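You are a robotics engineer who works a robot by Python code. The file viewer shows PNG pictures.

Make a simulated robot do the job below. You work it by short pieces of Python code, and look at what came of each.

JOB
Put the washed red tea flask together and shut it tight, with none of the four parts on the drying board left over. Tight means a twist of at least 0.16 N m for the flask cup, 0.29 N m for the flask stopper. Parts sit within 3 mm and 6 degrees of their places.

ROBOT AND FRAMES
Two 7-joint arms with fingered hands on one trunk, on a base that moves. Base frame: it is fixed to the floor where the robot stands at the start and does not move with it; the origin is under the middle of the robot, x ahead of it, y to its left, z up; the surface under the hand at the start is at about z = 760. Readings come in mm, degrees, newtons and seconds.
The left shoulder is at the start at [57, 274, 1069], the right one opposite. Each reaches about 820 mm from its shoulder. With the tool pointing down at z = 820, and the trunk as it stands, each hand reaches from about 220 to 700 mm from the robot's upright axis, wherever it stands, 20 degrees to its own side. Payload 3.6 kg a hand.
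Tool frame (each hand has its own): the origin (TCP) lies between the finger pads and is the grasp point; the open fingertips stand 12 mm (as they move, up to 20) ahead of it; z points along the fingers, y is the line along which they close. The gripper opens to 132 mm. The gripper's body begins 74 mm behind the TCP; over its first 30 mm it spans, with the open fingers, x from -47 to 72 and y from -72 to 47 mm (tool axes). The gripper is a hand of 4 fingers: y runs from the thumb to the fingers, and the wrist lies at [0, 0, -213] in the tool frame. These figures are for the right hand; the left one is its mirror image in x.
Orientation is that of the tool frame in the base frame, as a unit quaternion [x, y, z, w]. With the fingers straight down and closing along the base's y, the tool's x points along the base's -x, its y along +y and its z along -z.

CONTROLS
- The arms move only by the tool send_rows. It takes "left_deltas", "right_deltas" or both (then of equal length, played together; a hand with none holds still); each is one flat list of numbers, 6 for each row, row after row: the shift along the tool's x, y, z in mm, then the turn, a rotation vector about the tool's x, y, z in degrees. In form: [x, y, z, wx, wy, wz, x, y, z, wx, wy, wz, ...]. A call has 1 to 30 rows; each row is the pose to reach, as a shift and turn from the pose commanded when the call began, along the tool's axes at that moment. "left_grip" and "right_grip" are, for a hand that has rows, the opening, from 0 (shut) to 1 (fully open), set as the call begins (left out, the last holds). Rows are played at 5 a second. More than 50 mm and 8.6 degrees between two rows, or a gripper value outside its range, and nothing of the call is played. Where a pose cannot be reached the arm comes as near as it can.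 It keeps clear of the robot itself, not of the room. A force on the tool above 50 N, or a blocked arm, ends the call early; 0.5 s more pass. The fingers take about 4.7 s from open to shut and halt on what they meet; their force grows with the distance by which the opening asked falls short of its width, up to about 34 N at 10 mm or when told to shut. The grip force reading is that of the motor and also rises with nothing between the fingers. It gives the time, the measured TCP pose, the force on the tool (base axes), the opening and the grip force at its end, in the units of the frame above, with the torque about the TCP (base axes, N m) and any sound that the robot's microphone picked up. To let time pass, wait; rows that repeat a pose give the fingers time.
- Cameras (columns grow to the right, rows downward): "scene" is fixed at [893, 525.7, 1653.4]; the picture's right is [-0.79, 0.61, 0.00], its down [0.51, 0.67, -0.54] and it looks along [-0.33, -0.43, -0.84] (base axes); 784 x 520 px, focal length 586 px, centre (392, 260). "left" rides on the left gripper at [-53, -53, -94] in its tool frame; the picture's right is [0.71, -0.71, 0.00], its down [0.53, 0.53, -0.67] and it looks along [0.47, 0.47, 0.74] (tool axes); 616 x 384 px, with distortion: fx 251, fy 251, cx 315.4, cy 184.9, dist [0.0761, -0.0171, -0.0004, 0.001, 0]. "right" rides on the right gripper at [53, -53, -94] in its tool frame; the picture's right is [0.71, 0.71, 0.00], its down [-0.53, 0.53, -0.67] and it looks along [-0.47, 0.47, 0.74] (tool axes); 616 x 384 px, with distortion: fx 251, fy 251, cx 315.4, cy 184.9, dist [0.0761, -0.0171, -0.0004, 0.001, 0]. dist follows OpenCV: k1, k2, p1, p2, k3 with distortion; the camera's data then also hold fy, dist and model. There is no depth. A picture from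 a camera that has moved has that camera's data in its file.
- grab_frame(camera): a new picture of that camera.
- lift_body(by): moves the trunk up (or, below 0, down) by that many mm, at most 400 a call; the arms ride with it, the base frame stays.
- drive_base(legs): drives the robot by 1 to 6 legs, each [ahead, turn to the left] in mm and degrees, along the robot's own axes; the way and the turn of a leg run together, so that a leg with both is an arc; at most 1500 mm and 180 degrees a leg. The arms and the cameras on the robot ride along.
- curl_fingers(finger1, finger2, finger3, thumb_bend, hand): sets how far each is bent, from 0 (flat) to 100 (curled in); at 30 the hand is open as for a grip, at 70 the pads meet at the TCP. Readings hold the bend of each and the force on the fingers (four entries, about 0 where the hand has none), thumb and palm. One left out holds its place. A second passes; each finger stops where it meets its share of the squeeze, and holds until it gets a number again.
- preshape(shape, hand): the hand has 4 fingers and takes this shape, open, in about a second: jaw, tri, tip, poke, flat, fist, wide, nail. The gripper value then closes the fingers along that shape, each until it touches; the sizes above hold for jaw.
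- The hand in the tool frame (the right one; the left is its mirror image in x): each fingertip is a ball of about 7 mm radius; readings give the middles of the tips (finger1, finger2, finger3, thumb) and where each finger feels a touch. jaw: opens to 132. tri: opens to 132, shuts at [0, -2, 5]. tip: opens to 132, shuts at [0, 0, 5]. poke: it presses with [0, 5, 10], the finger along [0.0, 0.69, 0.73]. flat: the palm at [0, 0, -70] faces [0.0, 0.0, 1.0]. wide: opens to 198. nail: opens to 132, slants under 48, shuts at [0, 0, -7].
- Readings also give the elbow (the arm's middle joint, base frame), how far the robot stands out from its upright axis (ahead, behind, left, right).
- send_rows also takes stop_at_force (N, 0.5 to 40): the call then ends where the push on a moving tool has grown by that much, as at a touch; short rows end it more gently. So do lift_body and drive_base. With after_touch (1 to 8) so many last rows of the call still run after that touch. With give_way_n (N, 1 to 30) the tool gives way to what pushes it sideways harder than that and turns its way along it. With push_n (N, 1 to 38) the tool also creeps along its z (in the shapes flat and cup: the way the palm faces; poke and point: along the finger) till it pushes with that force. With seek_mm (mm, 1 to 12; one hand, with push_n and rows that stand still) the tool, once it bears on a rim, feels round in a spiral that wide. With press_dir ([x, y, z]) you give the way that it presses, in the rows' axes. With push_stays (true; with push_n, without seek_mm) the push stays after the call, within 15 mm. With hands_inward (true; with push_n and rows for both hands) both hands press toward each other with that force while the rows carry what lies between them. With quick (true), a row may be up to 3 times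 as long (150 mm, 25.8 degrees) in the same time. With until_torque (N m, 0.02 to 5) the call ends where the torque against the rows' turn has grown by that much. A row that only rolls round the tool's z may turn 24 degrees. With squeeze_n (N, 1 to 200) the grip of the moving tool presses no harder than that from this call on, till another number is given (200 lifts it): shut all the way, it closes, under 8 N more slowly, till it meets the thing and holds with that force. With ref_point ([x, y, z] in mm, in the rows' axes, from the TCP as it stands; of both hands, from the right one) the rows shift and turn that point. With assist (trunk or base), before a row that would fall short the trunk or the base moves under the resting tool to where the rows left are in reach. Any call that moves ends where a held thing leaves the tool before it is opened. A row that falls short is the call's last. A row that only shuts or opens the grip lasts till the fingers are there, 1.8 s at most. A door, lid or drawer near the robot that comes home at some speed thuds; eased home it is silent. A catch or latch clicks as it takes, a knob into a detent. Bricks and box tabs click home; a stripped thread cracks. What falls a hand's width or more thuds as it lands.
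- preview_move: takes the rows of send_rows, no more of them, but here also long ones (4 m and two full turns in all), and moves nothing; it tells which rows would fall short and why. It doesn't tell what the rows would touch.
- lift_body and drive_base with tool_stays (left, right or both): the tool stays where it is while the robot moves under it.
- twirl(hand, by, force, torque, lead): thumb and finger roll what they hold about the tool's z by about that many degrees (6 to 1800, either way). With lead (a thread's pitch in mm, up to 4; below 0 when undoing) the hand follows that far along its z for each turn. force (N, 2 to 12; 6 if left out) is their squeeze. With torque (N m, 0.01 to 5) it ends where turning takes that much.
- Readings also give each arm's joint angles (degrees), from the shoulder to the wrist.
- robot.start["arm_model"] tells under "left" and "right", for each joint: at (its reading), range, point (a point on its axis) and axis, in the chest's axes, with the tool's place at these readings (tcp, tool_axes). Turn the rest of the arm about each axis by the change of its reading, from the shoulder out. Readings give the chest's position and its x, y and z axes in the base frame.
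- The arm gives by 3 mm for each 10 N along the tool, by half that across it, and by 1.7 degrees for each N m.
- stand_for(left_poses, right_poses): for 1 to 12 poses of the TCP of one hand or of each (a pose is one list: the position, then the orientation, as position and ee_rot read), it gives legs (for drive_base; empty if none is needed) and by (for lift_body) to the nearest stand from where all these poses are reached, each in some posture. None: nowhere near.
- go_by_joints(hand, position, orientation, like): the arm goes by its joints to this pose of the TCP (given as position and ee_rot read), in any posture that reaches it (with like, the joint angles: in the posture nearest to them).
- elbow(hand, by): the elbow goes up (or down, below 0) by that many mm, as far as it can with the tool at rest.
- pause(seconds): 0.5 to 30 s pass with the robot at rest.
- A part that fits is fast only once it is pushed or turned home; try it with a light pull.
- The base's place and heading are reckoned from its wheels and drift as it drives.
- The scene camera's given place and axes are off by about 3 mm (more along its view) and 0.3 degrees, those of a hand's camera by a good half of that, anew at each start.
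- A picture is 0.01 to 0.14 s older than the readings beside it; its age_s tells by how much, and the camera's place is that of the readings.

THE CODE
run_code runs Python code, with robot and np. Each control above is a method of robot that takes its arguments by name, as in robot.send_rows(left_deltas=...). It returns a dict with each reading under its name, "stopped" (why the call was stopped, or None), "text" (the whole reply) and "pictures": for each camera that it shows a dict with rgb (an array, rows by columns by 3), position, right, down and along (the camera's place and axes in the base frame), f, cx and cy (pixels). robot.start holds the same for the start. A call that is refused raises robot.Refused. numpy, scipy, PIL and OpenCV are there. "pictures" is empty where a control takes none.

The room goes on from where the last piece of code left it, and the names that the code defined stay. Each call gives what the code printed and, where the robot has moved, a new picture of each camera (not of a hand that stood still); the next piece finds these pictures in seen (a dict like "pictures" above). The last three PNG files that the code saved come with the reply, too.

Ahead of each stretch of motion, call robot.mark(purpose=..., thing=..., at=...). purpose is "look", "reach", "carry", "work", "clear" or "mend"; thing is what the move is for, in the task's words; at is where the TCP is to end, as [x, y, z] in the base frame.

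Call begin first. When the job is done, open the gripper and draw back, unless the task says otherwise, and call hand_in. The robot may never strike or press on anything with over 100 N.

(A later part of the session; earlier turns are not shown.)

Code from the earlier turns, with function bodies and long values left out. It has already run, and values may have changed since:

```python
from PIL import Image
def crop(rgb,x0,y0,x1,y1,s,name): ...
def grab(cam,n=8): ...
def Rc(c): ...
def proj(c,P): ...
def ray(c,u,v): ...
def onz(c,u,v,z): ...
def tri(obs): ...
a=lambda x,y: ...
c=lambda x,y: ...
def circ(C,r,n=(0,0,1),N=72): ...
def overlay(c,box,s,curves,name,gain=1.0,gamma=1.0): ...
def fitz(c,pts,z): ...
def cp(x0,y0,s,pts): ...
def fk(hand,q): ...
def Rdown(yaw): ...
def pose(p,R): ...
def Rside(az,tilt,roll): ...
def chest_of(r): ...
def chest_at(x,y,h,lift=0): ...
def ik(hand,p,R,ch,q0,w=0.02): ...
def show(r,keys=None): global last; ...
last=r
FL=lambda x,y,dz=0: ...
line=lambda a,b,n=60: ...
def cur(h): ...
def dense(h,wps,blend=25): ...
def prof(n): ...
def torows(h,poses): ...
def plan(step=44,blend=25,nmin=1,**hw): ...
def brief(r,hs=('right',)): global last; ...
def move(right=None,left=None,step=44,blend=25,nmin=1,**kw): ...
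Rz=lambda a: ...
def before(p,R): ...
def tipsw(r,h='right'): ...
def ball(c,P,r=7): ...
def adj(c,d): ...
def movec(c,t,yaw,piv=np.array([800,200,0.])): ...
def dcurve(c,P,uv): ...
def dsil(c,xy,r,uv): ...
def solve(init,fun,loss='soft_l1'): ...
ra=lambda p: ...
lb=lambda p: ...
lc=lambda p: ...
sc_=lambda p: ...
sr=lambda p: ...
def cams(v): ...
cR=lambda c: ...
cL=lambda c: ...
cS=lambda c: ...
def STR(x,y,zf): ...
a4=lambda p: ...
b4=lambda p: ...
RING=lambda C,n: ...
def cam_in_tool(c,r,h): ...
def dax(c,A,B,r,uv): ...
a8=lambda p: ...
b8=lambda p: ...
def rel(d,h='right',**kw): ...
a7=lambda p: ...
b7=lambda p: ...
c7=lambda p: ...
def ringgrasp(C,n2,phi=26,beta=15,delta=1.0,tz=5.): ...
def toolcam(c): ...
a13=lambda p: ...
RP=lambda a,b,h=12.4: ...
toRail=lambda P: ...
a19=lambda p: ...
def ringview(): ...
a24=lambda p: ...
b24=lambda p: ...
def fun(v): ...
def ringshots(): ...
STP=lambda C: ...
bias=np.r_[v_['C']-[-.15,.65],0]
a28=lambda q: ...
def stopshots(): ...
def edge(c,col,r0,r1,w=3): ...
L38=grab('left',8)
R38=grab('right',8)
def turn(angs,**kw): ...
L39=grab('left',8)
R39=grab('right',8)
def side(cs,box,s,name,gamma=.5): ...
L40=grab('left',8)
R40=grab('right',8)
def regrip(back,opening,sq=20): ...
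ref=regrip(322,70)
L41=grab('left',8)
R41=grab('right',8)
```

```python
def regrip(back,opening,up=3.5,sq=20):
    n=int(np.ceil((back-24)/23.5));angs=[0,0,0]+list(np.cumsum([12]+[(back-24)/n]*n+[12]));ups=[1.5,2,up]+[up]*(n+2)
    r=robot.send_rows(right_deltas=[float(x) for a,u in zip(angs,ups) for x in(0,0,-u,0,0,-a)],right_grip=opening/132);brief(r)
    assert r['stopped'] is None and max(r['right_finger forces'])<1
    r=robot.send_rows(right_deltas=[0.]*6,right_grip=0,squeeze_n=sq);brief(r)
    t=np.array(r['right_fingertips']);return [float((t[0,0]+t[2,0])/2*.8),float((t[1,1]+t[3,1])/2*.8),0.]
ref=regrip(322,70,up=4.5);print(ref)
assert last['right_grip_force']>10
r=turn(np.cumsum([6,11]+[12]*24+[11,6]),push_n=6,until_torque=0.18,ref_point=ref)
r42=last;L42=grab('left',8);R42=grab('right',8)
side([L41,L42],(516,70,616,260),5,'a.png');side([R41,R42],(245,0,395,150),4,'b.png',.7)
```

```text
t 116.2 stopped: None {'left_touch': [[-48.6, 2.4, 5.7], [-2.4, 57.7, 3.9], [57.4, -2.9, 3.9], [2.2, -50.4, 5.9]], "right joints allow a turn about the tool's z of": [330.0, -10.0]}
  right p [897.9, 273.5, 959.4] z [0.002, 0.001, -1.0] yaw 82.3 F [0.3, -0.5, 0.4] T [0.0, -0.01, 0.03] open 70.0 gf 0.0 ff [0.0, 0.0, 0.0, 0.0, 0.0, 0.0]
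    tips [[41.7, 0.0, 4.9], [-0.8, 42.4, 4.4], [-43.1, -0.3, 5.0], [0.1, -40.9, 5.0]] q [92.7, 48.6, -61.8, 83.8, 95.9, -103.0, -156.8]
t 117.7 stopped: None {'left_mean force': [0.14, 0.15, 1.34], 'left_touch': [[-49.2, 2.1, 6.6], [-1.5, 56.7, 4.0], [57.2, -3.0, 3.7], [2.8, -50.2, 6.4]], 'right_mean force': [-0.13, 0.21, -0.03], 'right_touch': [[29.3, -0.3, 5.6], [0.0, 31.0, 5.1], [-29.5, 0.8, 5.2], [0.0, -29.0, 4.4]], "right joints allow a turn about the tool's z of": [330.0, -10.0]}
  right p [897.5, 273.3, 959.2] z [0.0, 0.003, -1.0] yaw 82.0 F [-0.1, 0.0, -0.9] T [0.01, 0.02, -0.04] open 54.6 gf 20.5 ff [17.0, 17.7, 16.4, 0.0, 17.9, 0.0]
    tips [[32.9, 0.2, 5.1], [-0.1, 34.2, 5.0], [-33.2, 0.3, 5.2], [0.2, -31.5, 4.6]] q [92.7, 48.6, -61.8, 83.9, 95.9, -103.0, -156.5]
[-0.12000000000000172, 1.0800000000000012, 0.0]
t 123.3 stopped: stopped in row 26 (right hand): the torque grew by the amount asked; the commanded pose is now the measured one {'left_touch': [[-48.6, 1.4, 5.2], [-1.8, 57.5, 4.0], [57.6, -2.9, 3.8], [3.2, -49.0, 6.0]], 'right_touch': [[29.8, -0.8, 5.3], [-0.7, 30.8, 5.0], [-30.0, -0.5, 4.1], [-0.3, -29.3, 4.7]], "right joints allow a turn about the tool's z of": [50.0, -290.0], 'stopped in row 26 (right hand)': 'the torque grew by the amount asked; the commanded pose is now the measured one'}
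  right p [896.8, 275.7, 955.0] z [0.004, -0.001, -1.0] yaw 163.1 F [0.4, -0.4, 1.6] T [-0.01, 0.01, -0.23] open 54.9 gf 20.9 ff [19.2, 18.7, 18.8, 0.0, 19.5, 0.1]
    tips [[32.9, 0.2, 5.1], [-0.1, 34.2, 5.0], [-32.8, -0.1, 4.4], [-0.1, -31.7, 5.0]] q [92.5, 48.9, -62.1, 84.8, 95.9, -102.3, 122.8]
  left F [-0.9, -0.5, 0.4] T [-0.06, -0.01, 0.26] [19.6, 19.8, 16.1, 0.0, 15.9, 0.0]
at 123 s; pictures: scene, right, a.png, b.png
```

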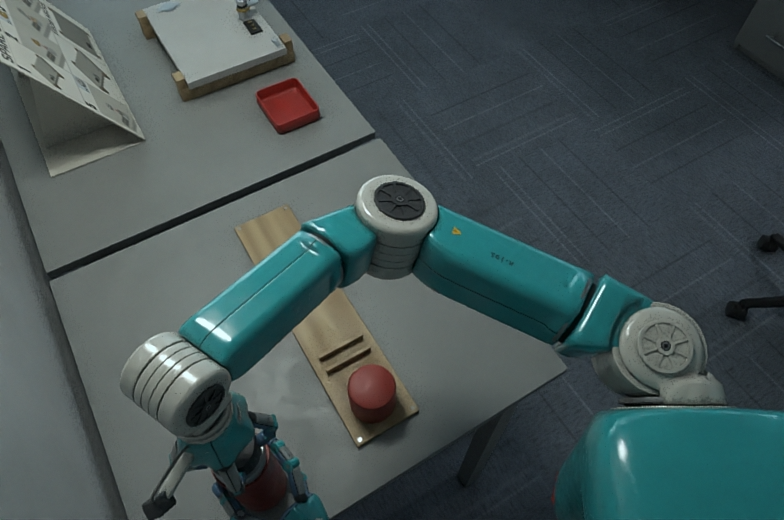

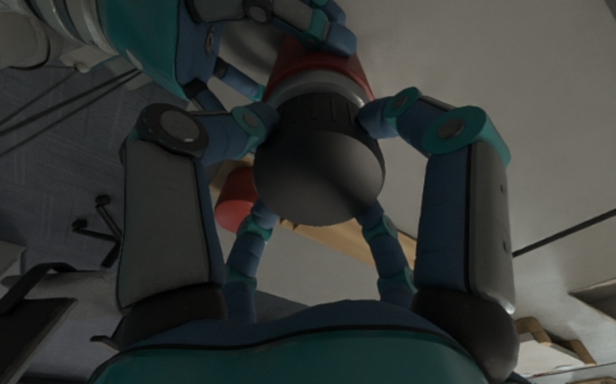

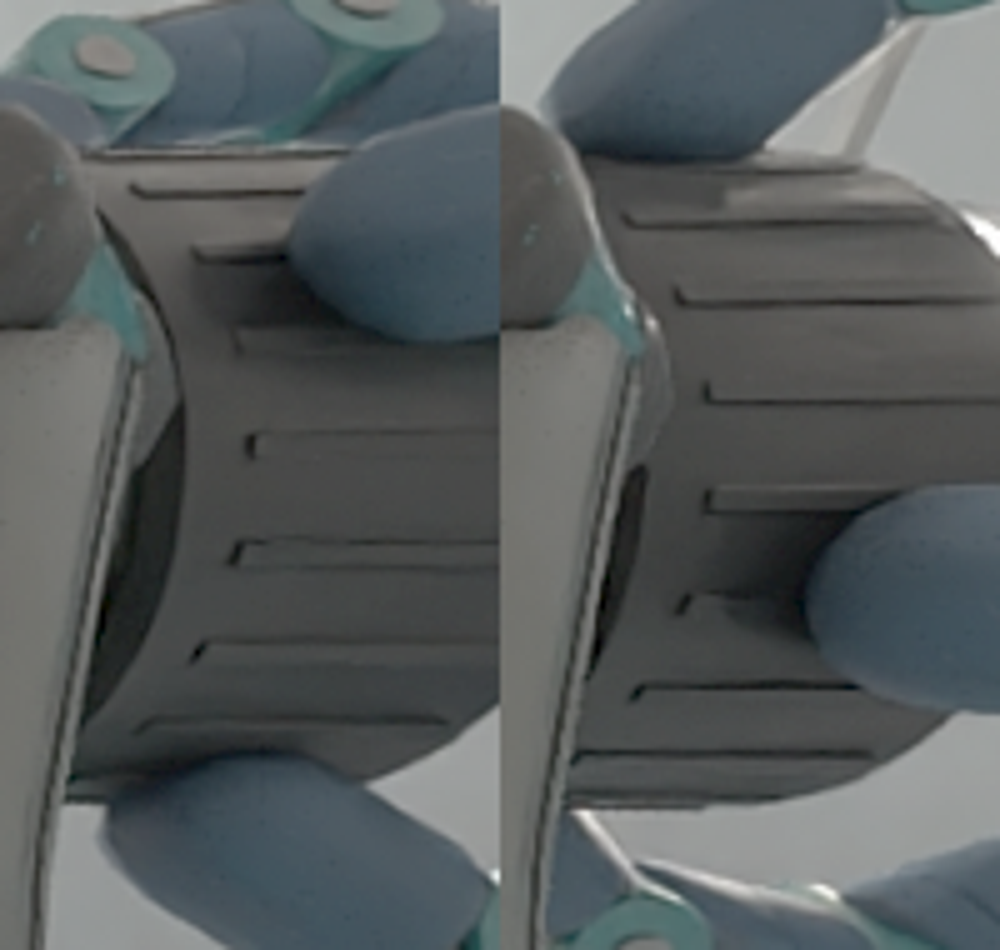

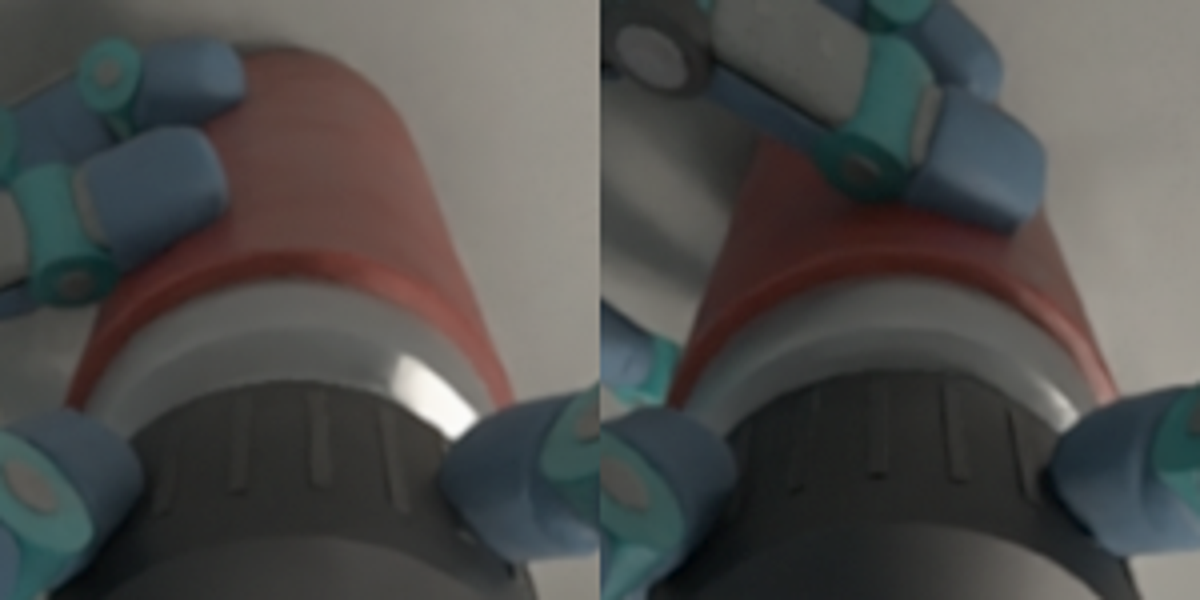

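```python
print([l for l in last['text'].split('\n') if 'sound' in l or 'heard' in l])
r=turn(np.arange(1,9)*1.0,push_n=4,until_torque=0.55,ref_point=ref)
r43=last;L43=grab('left',8);R43=grab('right',8)
side([L42,L43],(516,70,616,260),5,'a.png');side([R42,R43],(245,0,395,150),4,'b.png',.7)
```

```text
[]
t 126.2 stopped: None {'left_touch': [[-48.9, 2.0, 5.4], [-1.5, 56.2, 5.7], [56.8, -3.8, 4.5], [3.3, -49.6, 7.0]], 'right_touch': [[30.0, 0.6, 3.6], [0.3, 30.5, 4.5], [-29.3, -0.4, 4.1], [-0.1, -27.9, 4.0]], "right joints allow a turn about the tool's z of": [40.0, -300.0]}
  right p [896.9, 275.9, 954.8] z [0.002, -0.0, -1.0] yaw 157.0 F [-1.1, -0.2, 3.0] T [0.0, 0.0, 0.55] open 54.8 gf 19.7 ff [17.5, 17.8, 17.9, 0.0, 18.0, 0.1]
    tips [[32.9, 0.2, 5.1], [-0.1, 34.2, 5.0], [-32.8, -0.1, 4.4], [-0.1, -31.7, 5.0]] q [92.5, 48.8, -62.2, 84.7, 95.9, -102.4, 129.0]
  left F [1.6, 1.7, 0.5] T [-0.05, -0.01, -0.45] [19.3, 19.0, 13.5, 0.0, 14.4, 0.0]
at 126 s; pictures: scene, right, a.png, b.png
```

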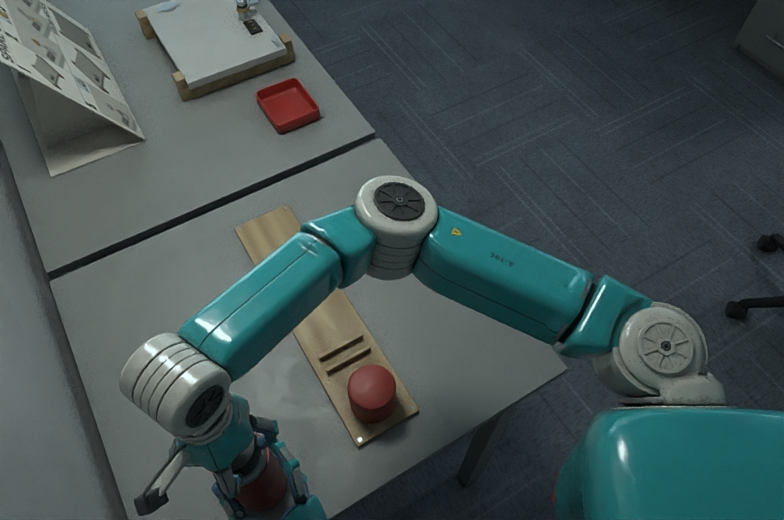

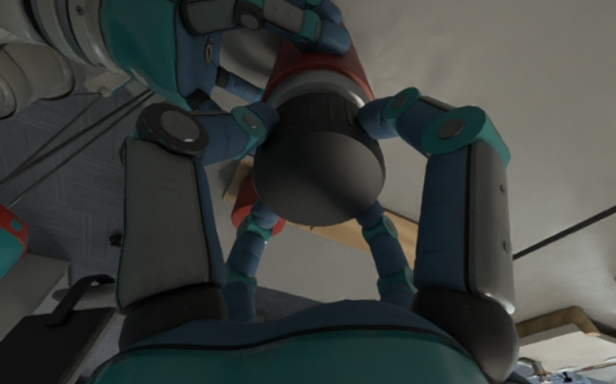

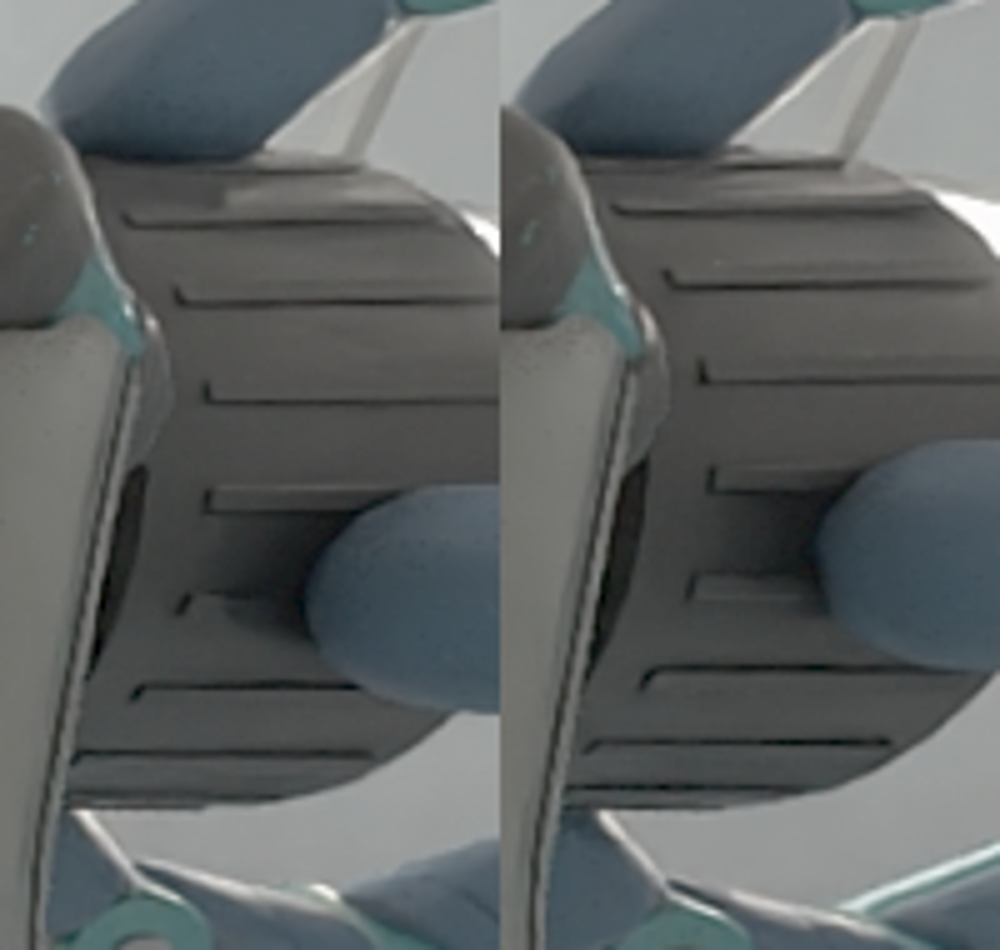

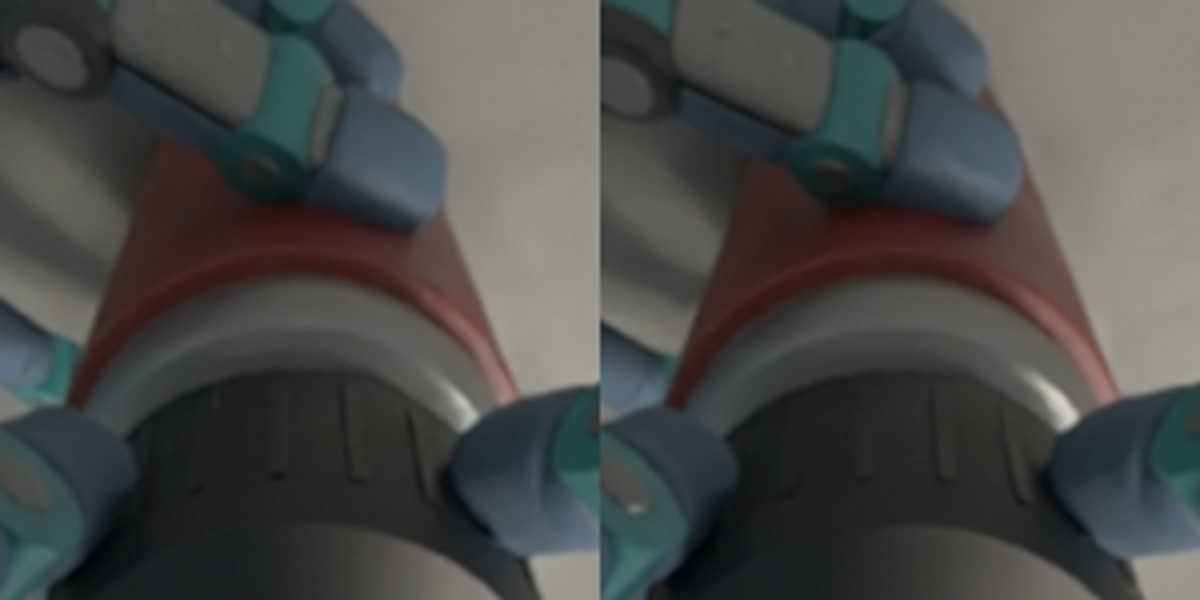

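```python
p,R=cur('right');CU=np.array([694.8,277.6,831.4])
robot.mark(purpose='clear',thing='flask stopper',at=[float(p[0]),float(p[1]),992])
rows=[(0,-3),(-.5,-4),(-1,-4),(-6,-6),(-18,-11),(-30,-17),(-37,-22)]
r=robot.send_rows(right_deltas=[float(x) for z,a in rows for x in(0,0,z,0,0,a)],right_grip=84/132);brief(r)
r44=last;L44=grab('left',8);R44=grab('right',8)
assert r['stopped'] is None
robot.mark(purpose='reach',thing='flask cup',at=[694.8,277.6,812])
W=[((810,276,1000),Rdown(-145)),((CU[0],CU[1],915),Rdown(-80)),((CU[0],CU[1],858),Rdown(-60))]
t=robot.preview_move(**plan(right=W,step=49,blend=60))['text'];print(t)
CUP=lambda C:[circ(C,33.8),circ(np.array(C)-[0,0,63],35.5)]
if t.startswith('every'):
    r=move(right=W,step=49,blend=60)
    r45=last;R45=grab('right',8);S45=grab('scene',8);L45=grab('left',8)
    overlay(cR(R45),(215,20,415,220),5,CUP(CU),'a.png',gamma=.7)
    overlay(cS(S45),(190,400,330,520),7,[circ([896,274.5,965.3],28.2)],'b.png',gamma=.6)
    side([L44,L45],(516,70,616,260),5,'c.png')
```

```text
t 128.8 stopped: None {'left_touch': [[-49.3, 2.0, 5.8], [-3.1, 55.4, 4.2], [57.2, -1.7, 4.1], [3.3, -48.9, 5.5]], "right joints allow a turn about the tool's z of": [60.0, -280.0]}
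  right p [895.1, 274.3, 990.0] z [0.002, 0.002, -1.0] yaw 177.6 F [0.3, 0.0, -0.2] T [-0.03, 0.01, 0.02] open 82.3 gf 0.1 ff [0.0, 0.1, 0.0, 0.0, 0.0, 0.0]
    tips [[47.5, -0.7, 5.1], [-0.2, 48.3, 5.7], [-47.8, -0.1, 5.2], [0.2, -48.5, 5.2]] q [98.1, 49.9, -64.5, 82.2, 100.2, -103.5, 107.1]
every row is in reach
right fingertips at the last pose, as now bent (base frame): [[672.0, 319.0, 852.0], [738.0, 302.0, 852.0], [720.0, 236.0, 852.0], [654.0, 253.0, 852.0]]
t 132.7 stopped: None {'left_touch': [[-49.6, 0.9, 6.2], [-2.0, 56.4, 5.6], [56.2, -2.5, 5.1], [3.2, -49.4, 6.2]], "right joints allow a turn about the tool's z of": [180.0, -160.0]}
  right p [695.5, 278.5, 856.7] z [0.002, -0.001, -1.0] yaw -59.7 F [0.0, 0.5, 0.3] T [-0.02, 0.01, 0.02] open 82.3 gf 0.1 ff [0.0, 0.1, 0.1, 0.0, 0.0, 0.0]
    tips [[47.5, -0.7, 5.1], [-0.2, 48.3, 5.7], [-47.8, -0.1, 5.2], [0.2, -48.5, 5.2]] q [67.7, 83.0, -57.8, 128.9, 94.5, -87.4, -9.1]
at 133 s; pictures: scene, right, a.png, b.png, c.png
```

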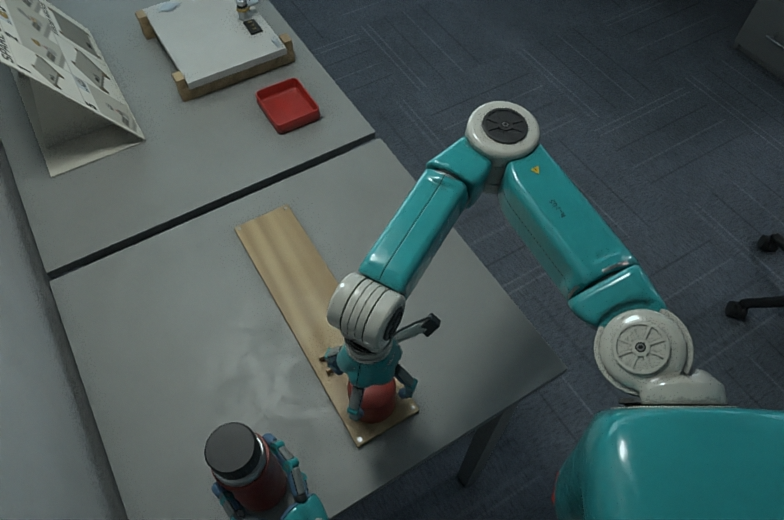

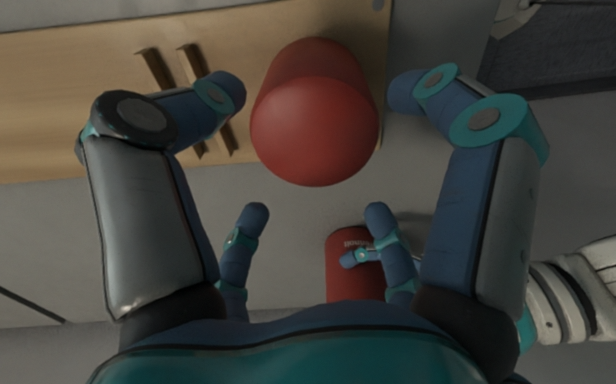

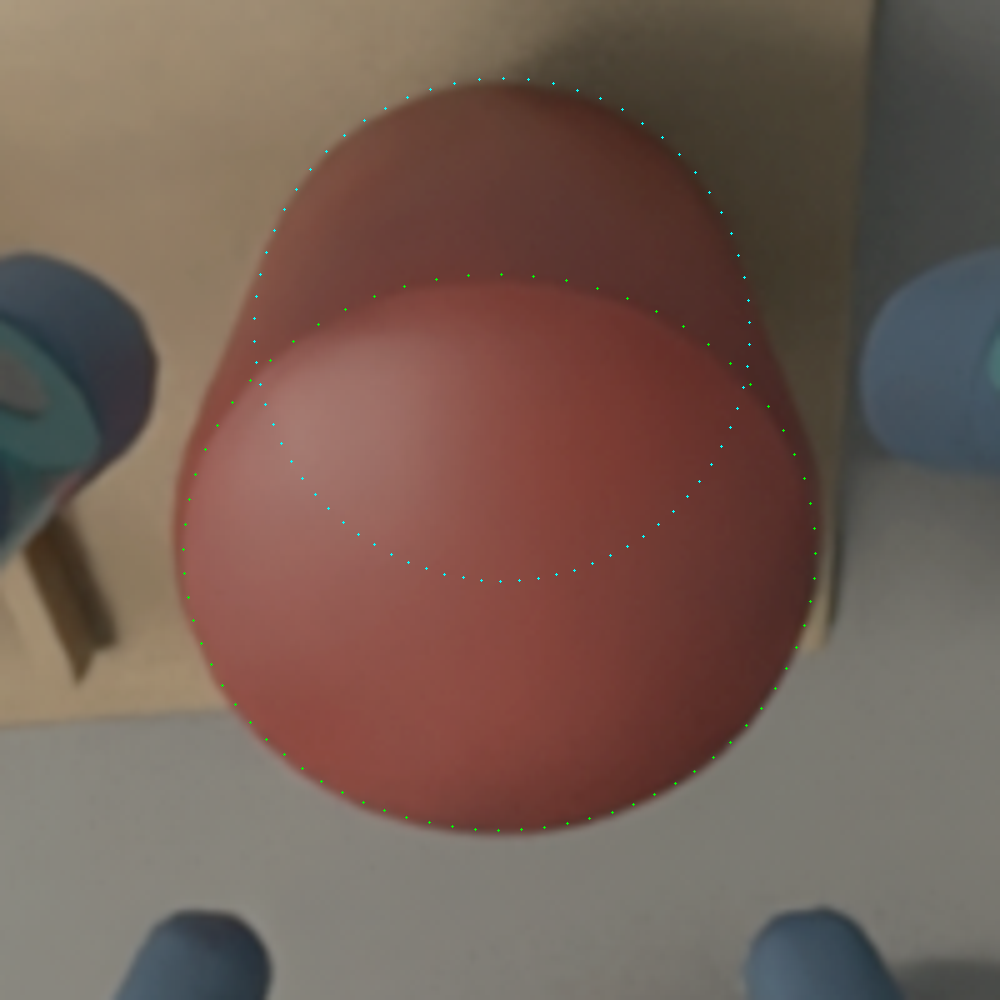

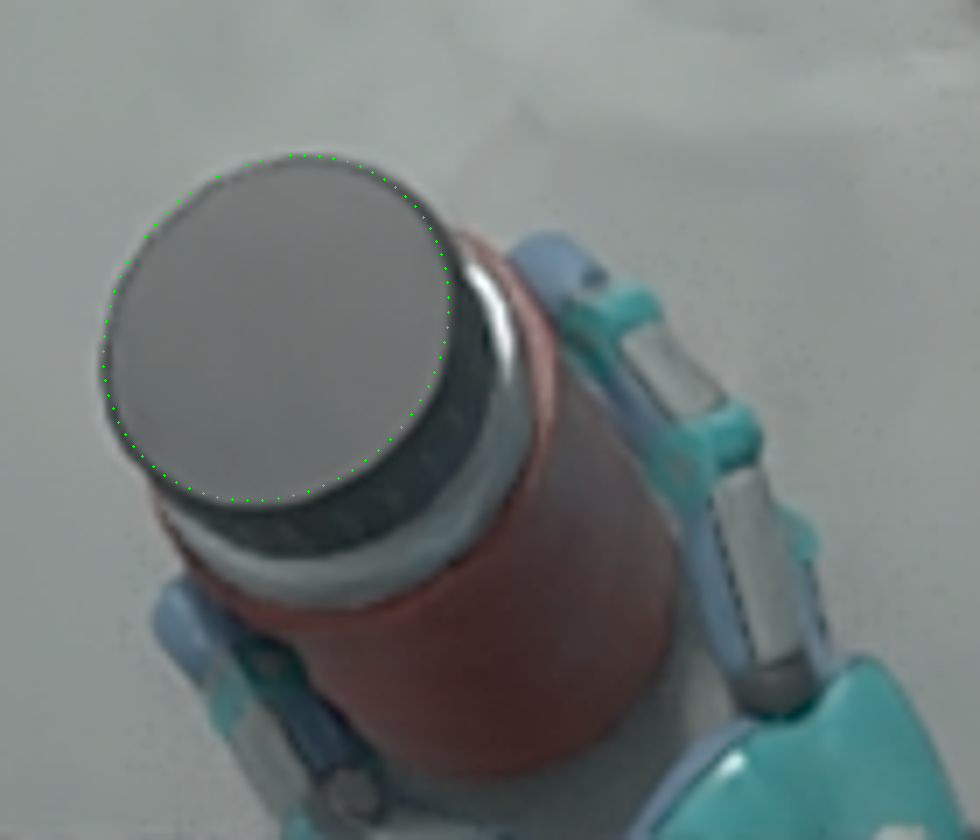

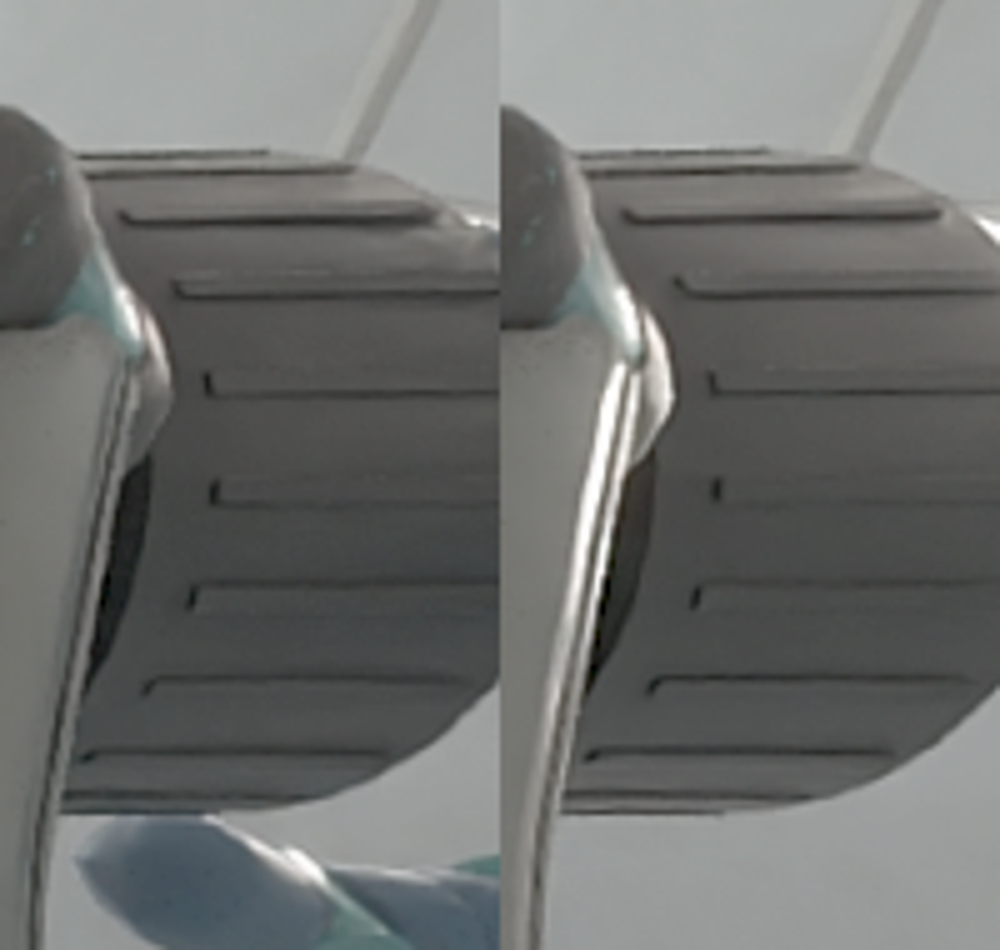

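```python
p,R=cur('right');tc=toolcam(R45);a45=lambda q:cp(215,20,5,q);dz=857.2-831.4
v_,_,res=solve(dict(C=[0,0],r=35.3),lambda v:[dcurve(tc,circ([*v['C'],dz],v['r']-1.2),a45([(200,650),(290,765),(400,821),(500,835),(600,821),(700,770),(795,655)])),dcurve(tc,circ([*v['C'],dz+63],v['r']),a45([(503,80),(400,103),(325,155),(610,105),(680,158)])),dax(tc,[*v['C'],0],[*v['C'],1],v['r'],a45([(208,395),(790,395)]))])
print(v_,res.fun.round(1));d=R@(np.r_[v_['C'],dz]-bias*.8);print(d,p+d)
assert np.linalg.norm(d[:2])<5
r=move(right=[(p+d+[0,0,-19],Rdown(-59.7))],step=18)
r46=last;R46=grab('right',8)
overlay(toolcam(R46),(205,50,425,280),4,[circ(bias*.8+[0,0,-19],v_['r']-1.2),circ(bias*.8+[0,0,44],v_['r'])],'a.png',gamma=.6);rcup=v_['r']
```

```text
{'C': array([ 0.18, -1.72]), 'r': np.float64(35.39360310772544)} [ 0.2 -0.  -0.2 -0.2 -0.3  0.3  0.3 -0.1  0.1 -0.  -0.3 -0.1 -0.1 -0.1]
[ -1.87  -0.6  -25.8 ] [693.63 277.9  830.9 ]
t 134.0 stopped: None {'left_touch': [[-49.5, 2.2, 6.1], [-2.0, 55.9, 4.9], [55.7, -2.8, 5.1], [3.3, -49.0, 6.4]], "right joints allow a turn about the tool's z of": [180.0, -160.0]}
  right p [694.8, 276.3, 811.7] z [0.002, -0.001, -1.0] yaw -59.7 F [-0.1, 0.4, -0.2] T [0.01, 0.0, 0.01] open 82.3 gf 0.1 ff [0.0, 0.0, 0.0, 0.1, 0.1, 0.0]
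    tips [[47.5, -0.7, 5.1], [-0.2, 48.3, 5.7], [-47.8, -0.1, 5.2], [0.2, -48.5, 5.2]] q [62.6, 81.1, -60.7, 128.6, 87.5, -83.3, -8.8]
at 134 s; pictures: scene, right, a.png
```

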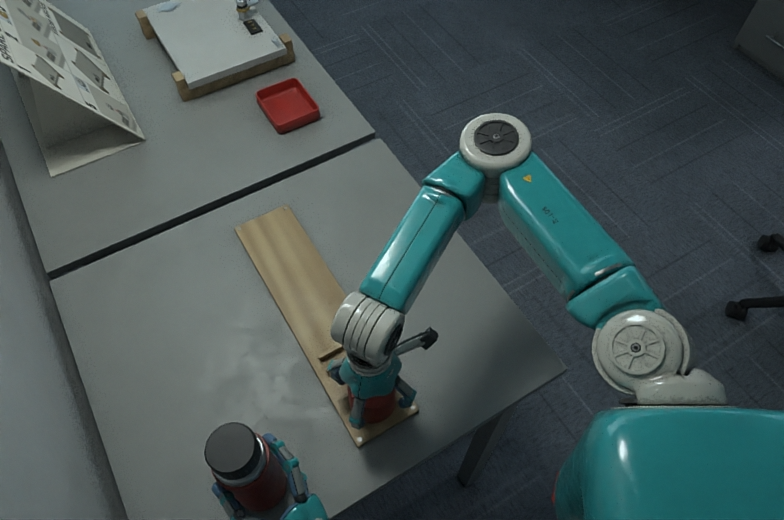

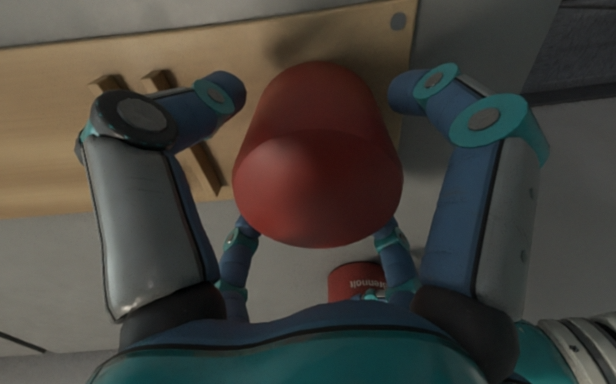

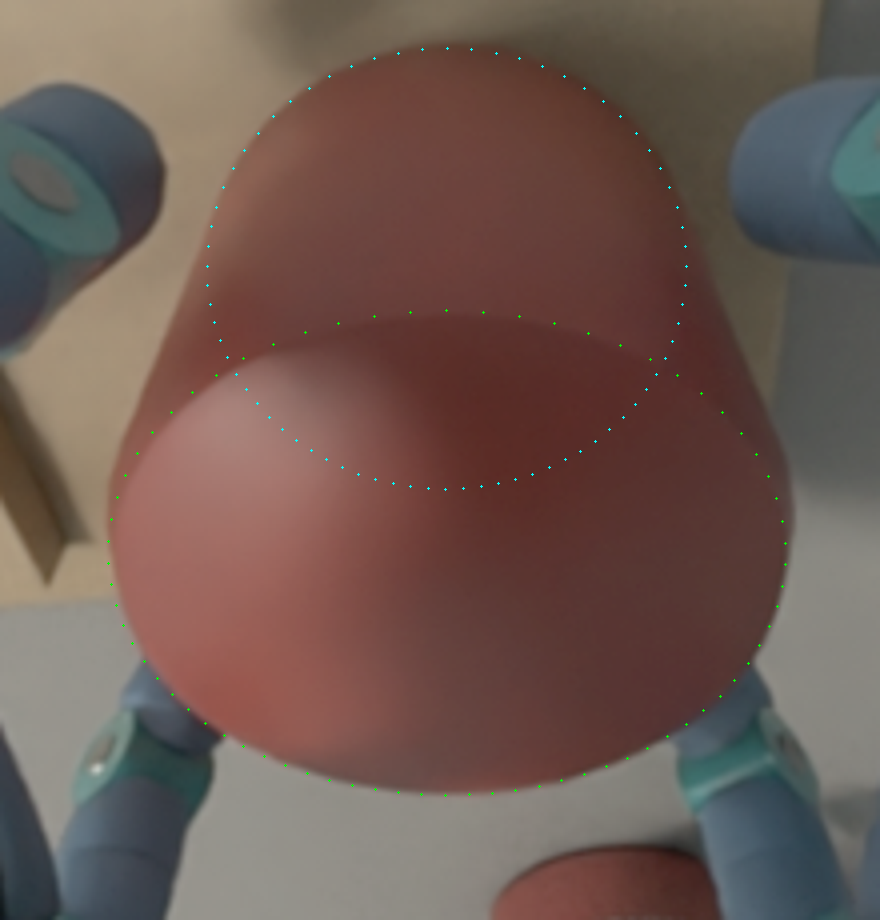

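```python
r=robot.send_rows(right_deltas=[0.4,0.2,0,0,0,0],right_grip=0,squeeze_n=16);brief(r)
assert r['right_grip_force']>10 and 60<r['right_opening']<74
robot.mark(purpose='carry',thing='flask cup',at=[896.3,274.3,964])
p,R=cur('right')
W=[(p+[0,0,50],Rdown(-40)),((755,272,1000),Rdown(20)),((820,274,1032),Rdown(52)),((896.3,274.3,1032),Rdown(85)),((896.3,274.3,1015),Rdown(85))]
t=robot.preview_move(**plan(right=W,step=48,blend=50))['text'];print(t)
if t.startswith('every'):
    r=move(right=W,step=48,blend=50)
    r47=last;R47=grab('right',8);L47=grab('left',8)
    overlay(R47,(215,0,415,260),4,[],'a.png',gamma=.7)
    side([L45,L47],(516,60,616,260),5,'b.png')
```

```text
t 135.5 stopped: None {'left_touch': [[-48.1, 1.6, 5.8], [-2.5, 55.6, 5.2], [56.3, -3.1, 5.1], [3.9, -49.7, 6.6]], 'right_touch': [[35.3, -0.2, 4.5], [-1.3, 36.1, 5.6], [-35.1, -0.8, 4.7], [0.2, -35.1, 4.5]], "right joints allow a turn about the tool's z of": [180.0, -160.0]}
  right p [694.8, 276.2, 812.0] z [0.002, -0.001, -1.0] yaw -59.7 F [0.2, -0.2, -0.1] T [0.01, -0.04, 0.0] open 65.1 gf 16.4 ff [13.5, 13.8, 13.8, 0.0, 14.1, 0.1]
    tips [[38.4, 0.1, 4.8], [-0.1, 40.4, 5.0], [-38.7, 0.5, 5.3], [-0.4, -39.5, 4.9]] q [62.7, 81.1, -60.7, 128.7, 87.5, -83.3, -8.8]
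every row is in reach
right fingertips at the last pose, as now bent (base frame): [[893.0, 236.0, 1010.0], [856.0, 279.0, 1010.0], [899.0, 314.0, 1010.0], [935.0, 272.0, 1010.0]]
t 140.2 stopped: None {'left_touch': [[-49.4, 2.4, 5.6], [-1.5, 56.0, 4.4], [55.7, -3.2, 4.3], [2.9, -49.5, 6.0]], 'right_touch': [[34.8, -0.1, 5.1], [-0.1, 35.7, 4.5], [-34.7, 0.5, 4.7], [0.0, -35.3, 4.8]], "right joints allow a turn about the tool's z of": [360.0, -10.0]}
  right p [894.5, 273.4, 1014.9] z [-0.0, -0.003, -1.0] yaw 84.9 F [0.2, 0.2, -0.6] T [0.03, 0.01, 0.01] open 65.1 gf 15.8 ff [13.3, 14.6, 13.8, 0.0, 14.2, 0.0]
    tips [[38.4, 0.1, 4.8], [-0.1, 40.4, 5.0], [-38.7, 0.5, 5.3], [-0.4, -39.5, 4.9]] q [102.3, 50.1, -67.0, 79.6, 103.0, -104.3, -161.5]
at 140 s; pictures: scene, right, a.png, b.png
```

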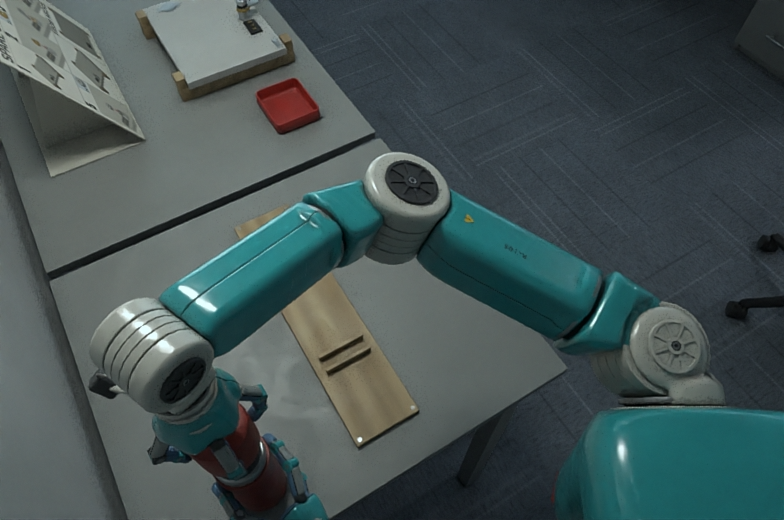

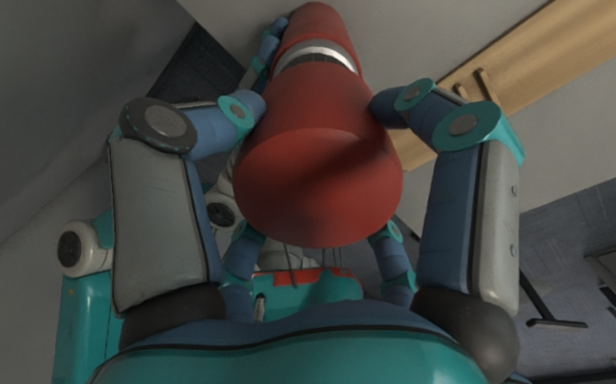

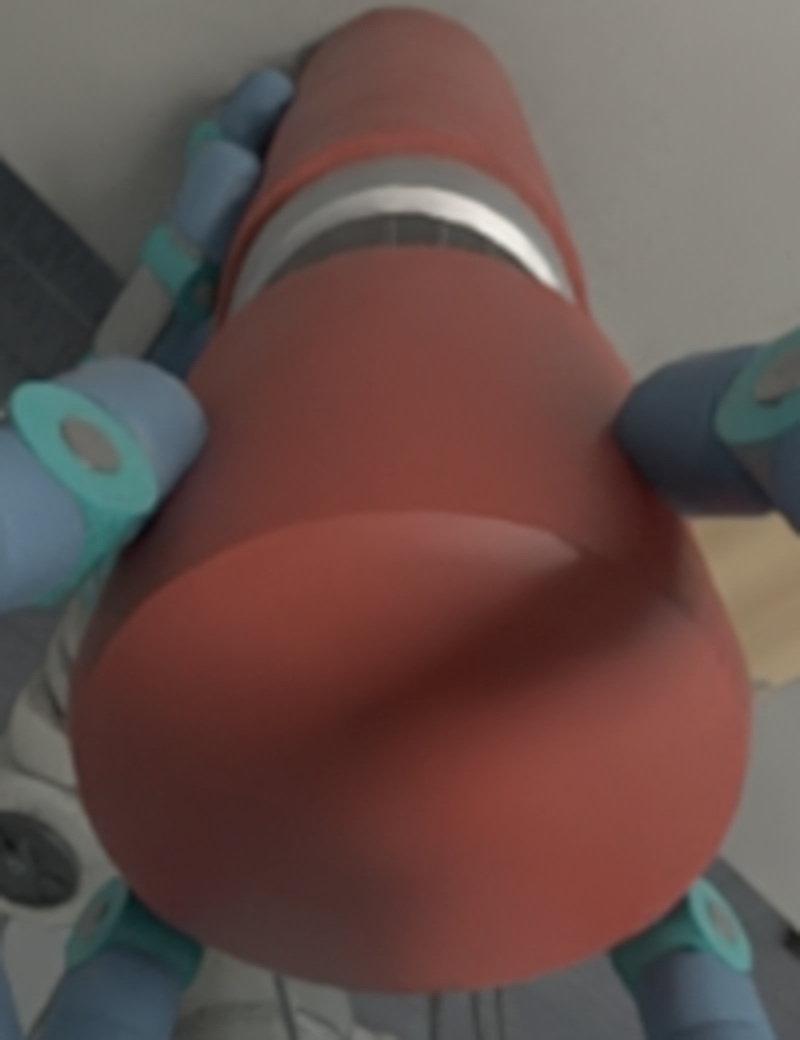

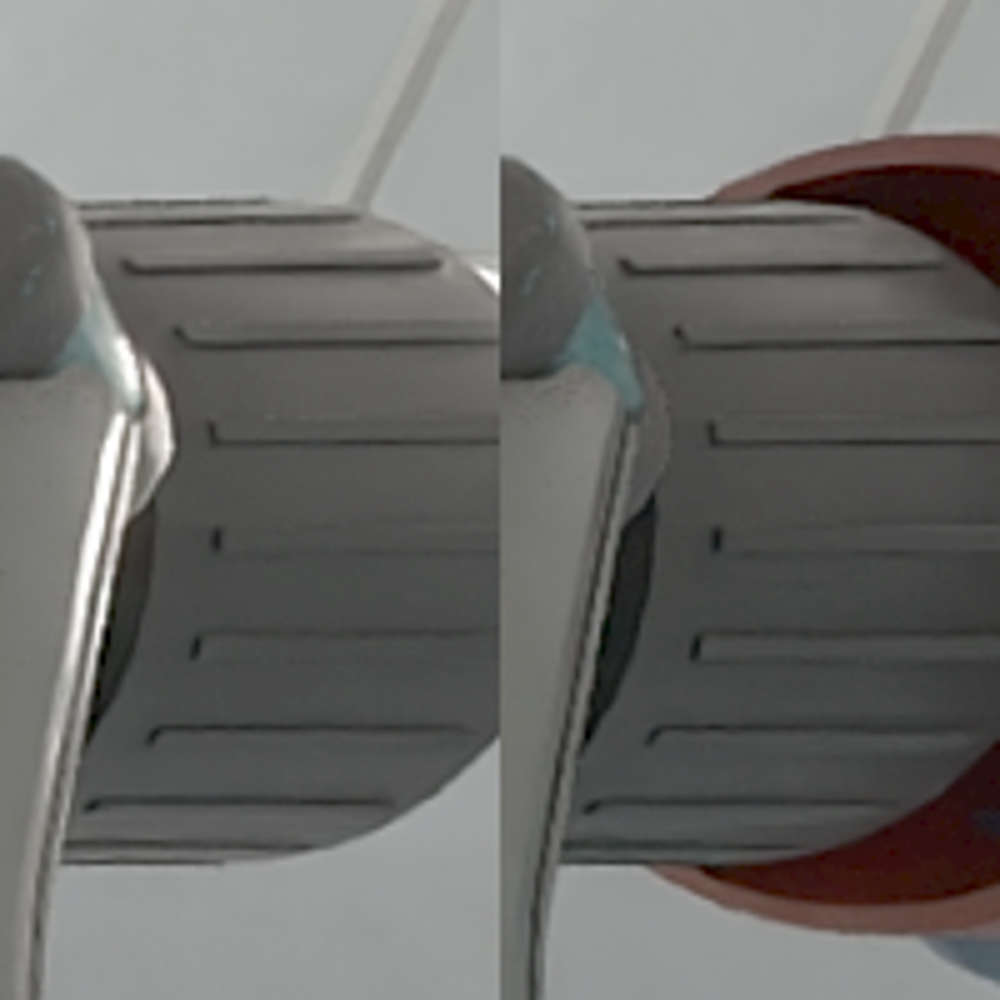

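```python
p,R=cur('right');q=p+[0.7,0.7,0]
zs=[-3,-8,-13,-18,-23,-28,-33,-37.5,-40.5,-42]
r=robot.send_rows(right_deltas=torows('right',[(q+[0,0,z],R) for z in zs]),stop_at_force=4);brief(r)
def cupshots(prev):
    Rk=grab('right',8);Lk=grab('left',8)
    overlay(Rk,(245,10,390,110),8,[],'a.png',gamma=.7);side([prev,Lk],(516,60,616,260),5,'b.png');return Rk,Lk
r48=last;R48,L48=cupshots(L45)
```

```text
t 142.7 stopped: None {'left_touch': [[-48.5, 2.2, 6.7], [-2.4, 55.9, 5.1], [55.7, -2.5, 4.5], [2.8, -48.6, 6.6]], 'right_touch': [[35.2, -0.5, 4.7], [-0.7, 36.4, 5.1], [-35.0, 0.4, 5.4], [0.0, -35.3, 5.7]], "right joints allow a turn about the tool's z of": [340.0, -10.0]}
  right p [896.9, 275.6, 972.8] z [-0.004, 0.002, -1.0] yaw 84.9 F [0.3, 0.7, -0.5] T [0.02, -0.02, 0.01] open 65.1 gf 16.2 ff [13.4, 14.6, 13.7, 0.0, 14.2, 0.0]
    tips [[38.4, 0.1, 4.8], [-0.1, 40.4, 5.0], [-38.7, 0.5, 5.3], [-0.4, -39.5, 4.9]] q [98.7, 50.2, -69.1, 83.1, 101.5, -99.8, -160.1]
at 143 s; pictures: scene, right, a.png, b.png
```

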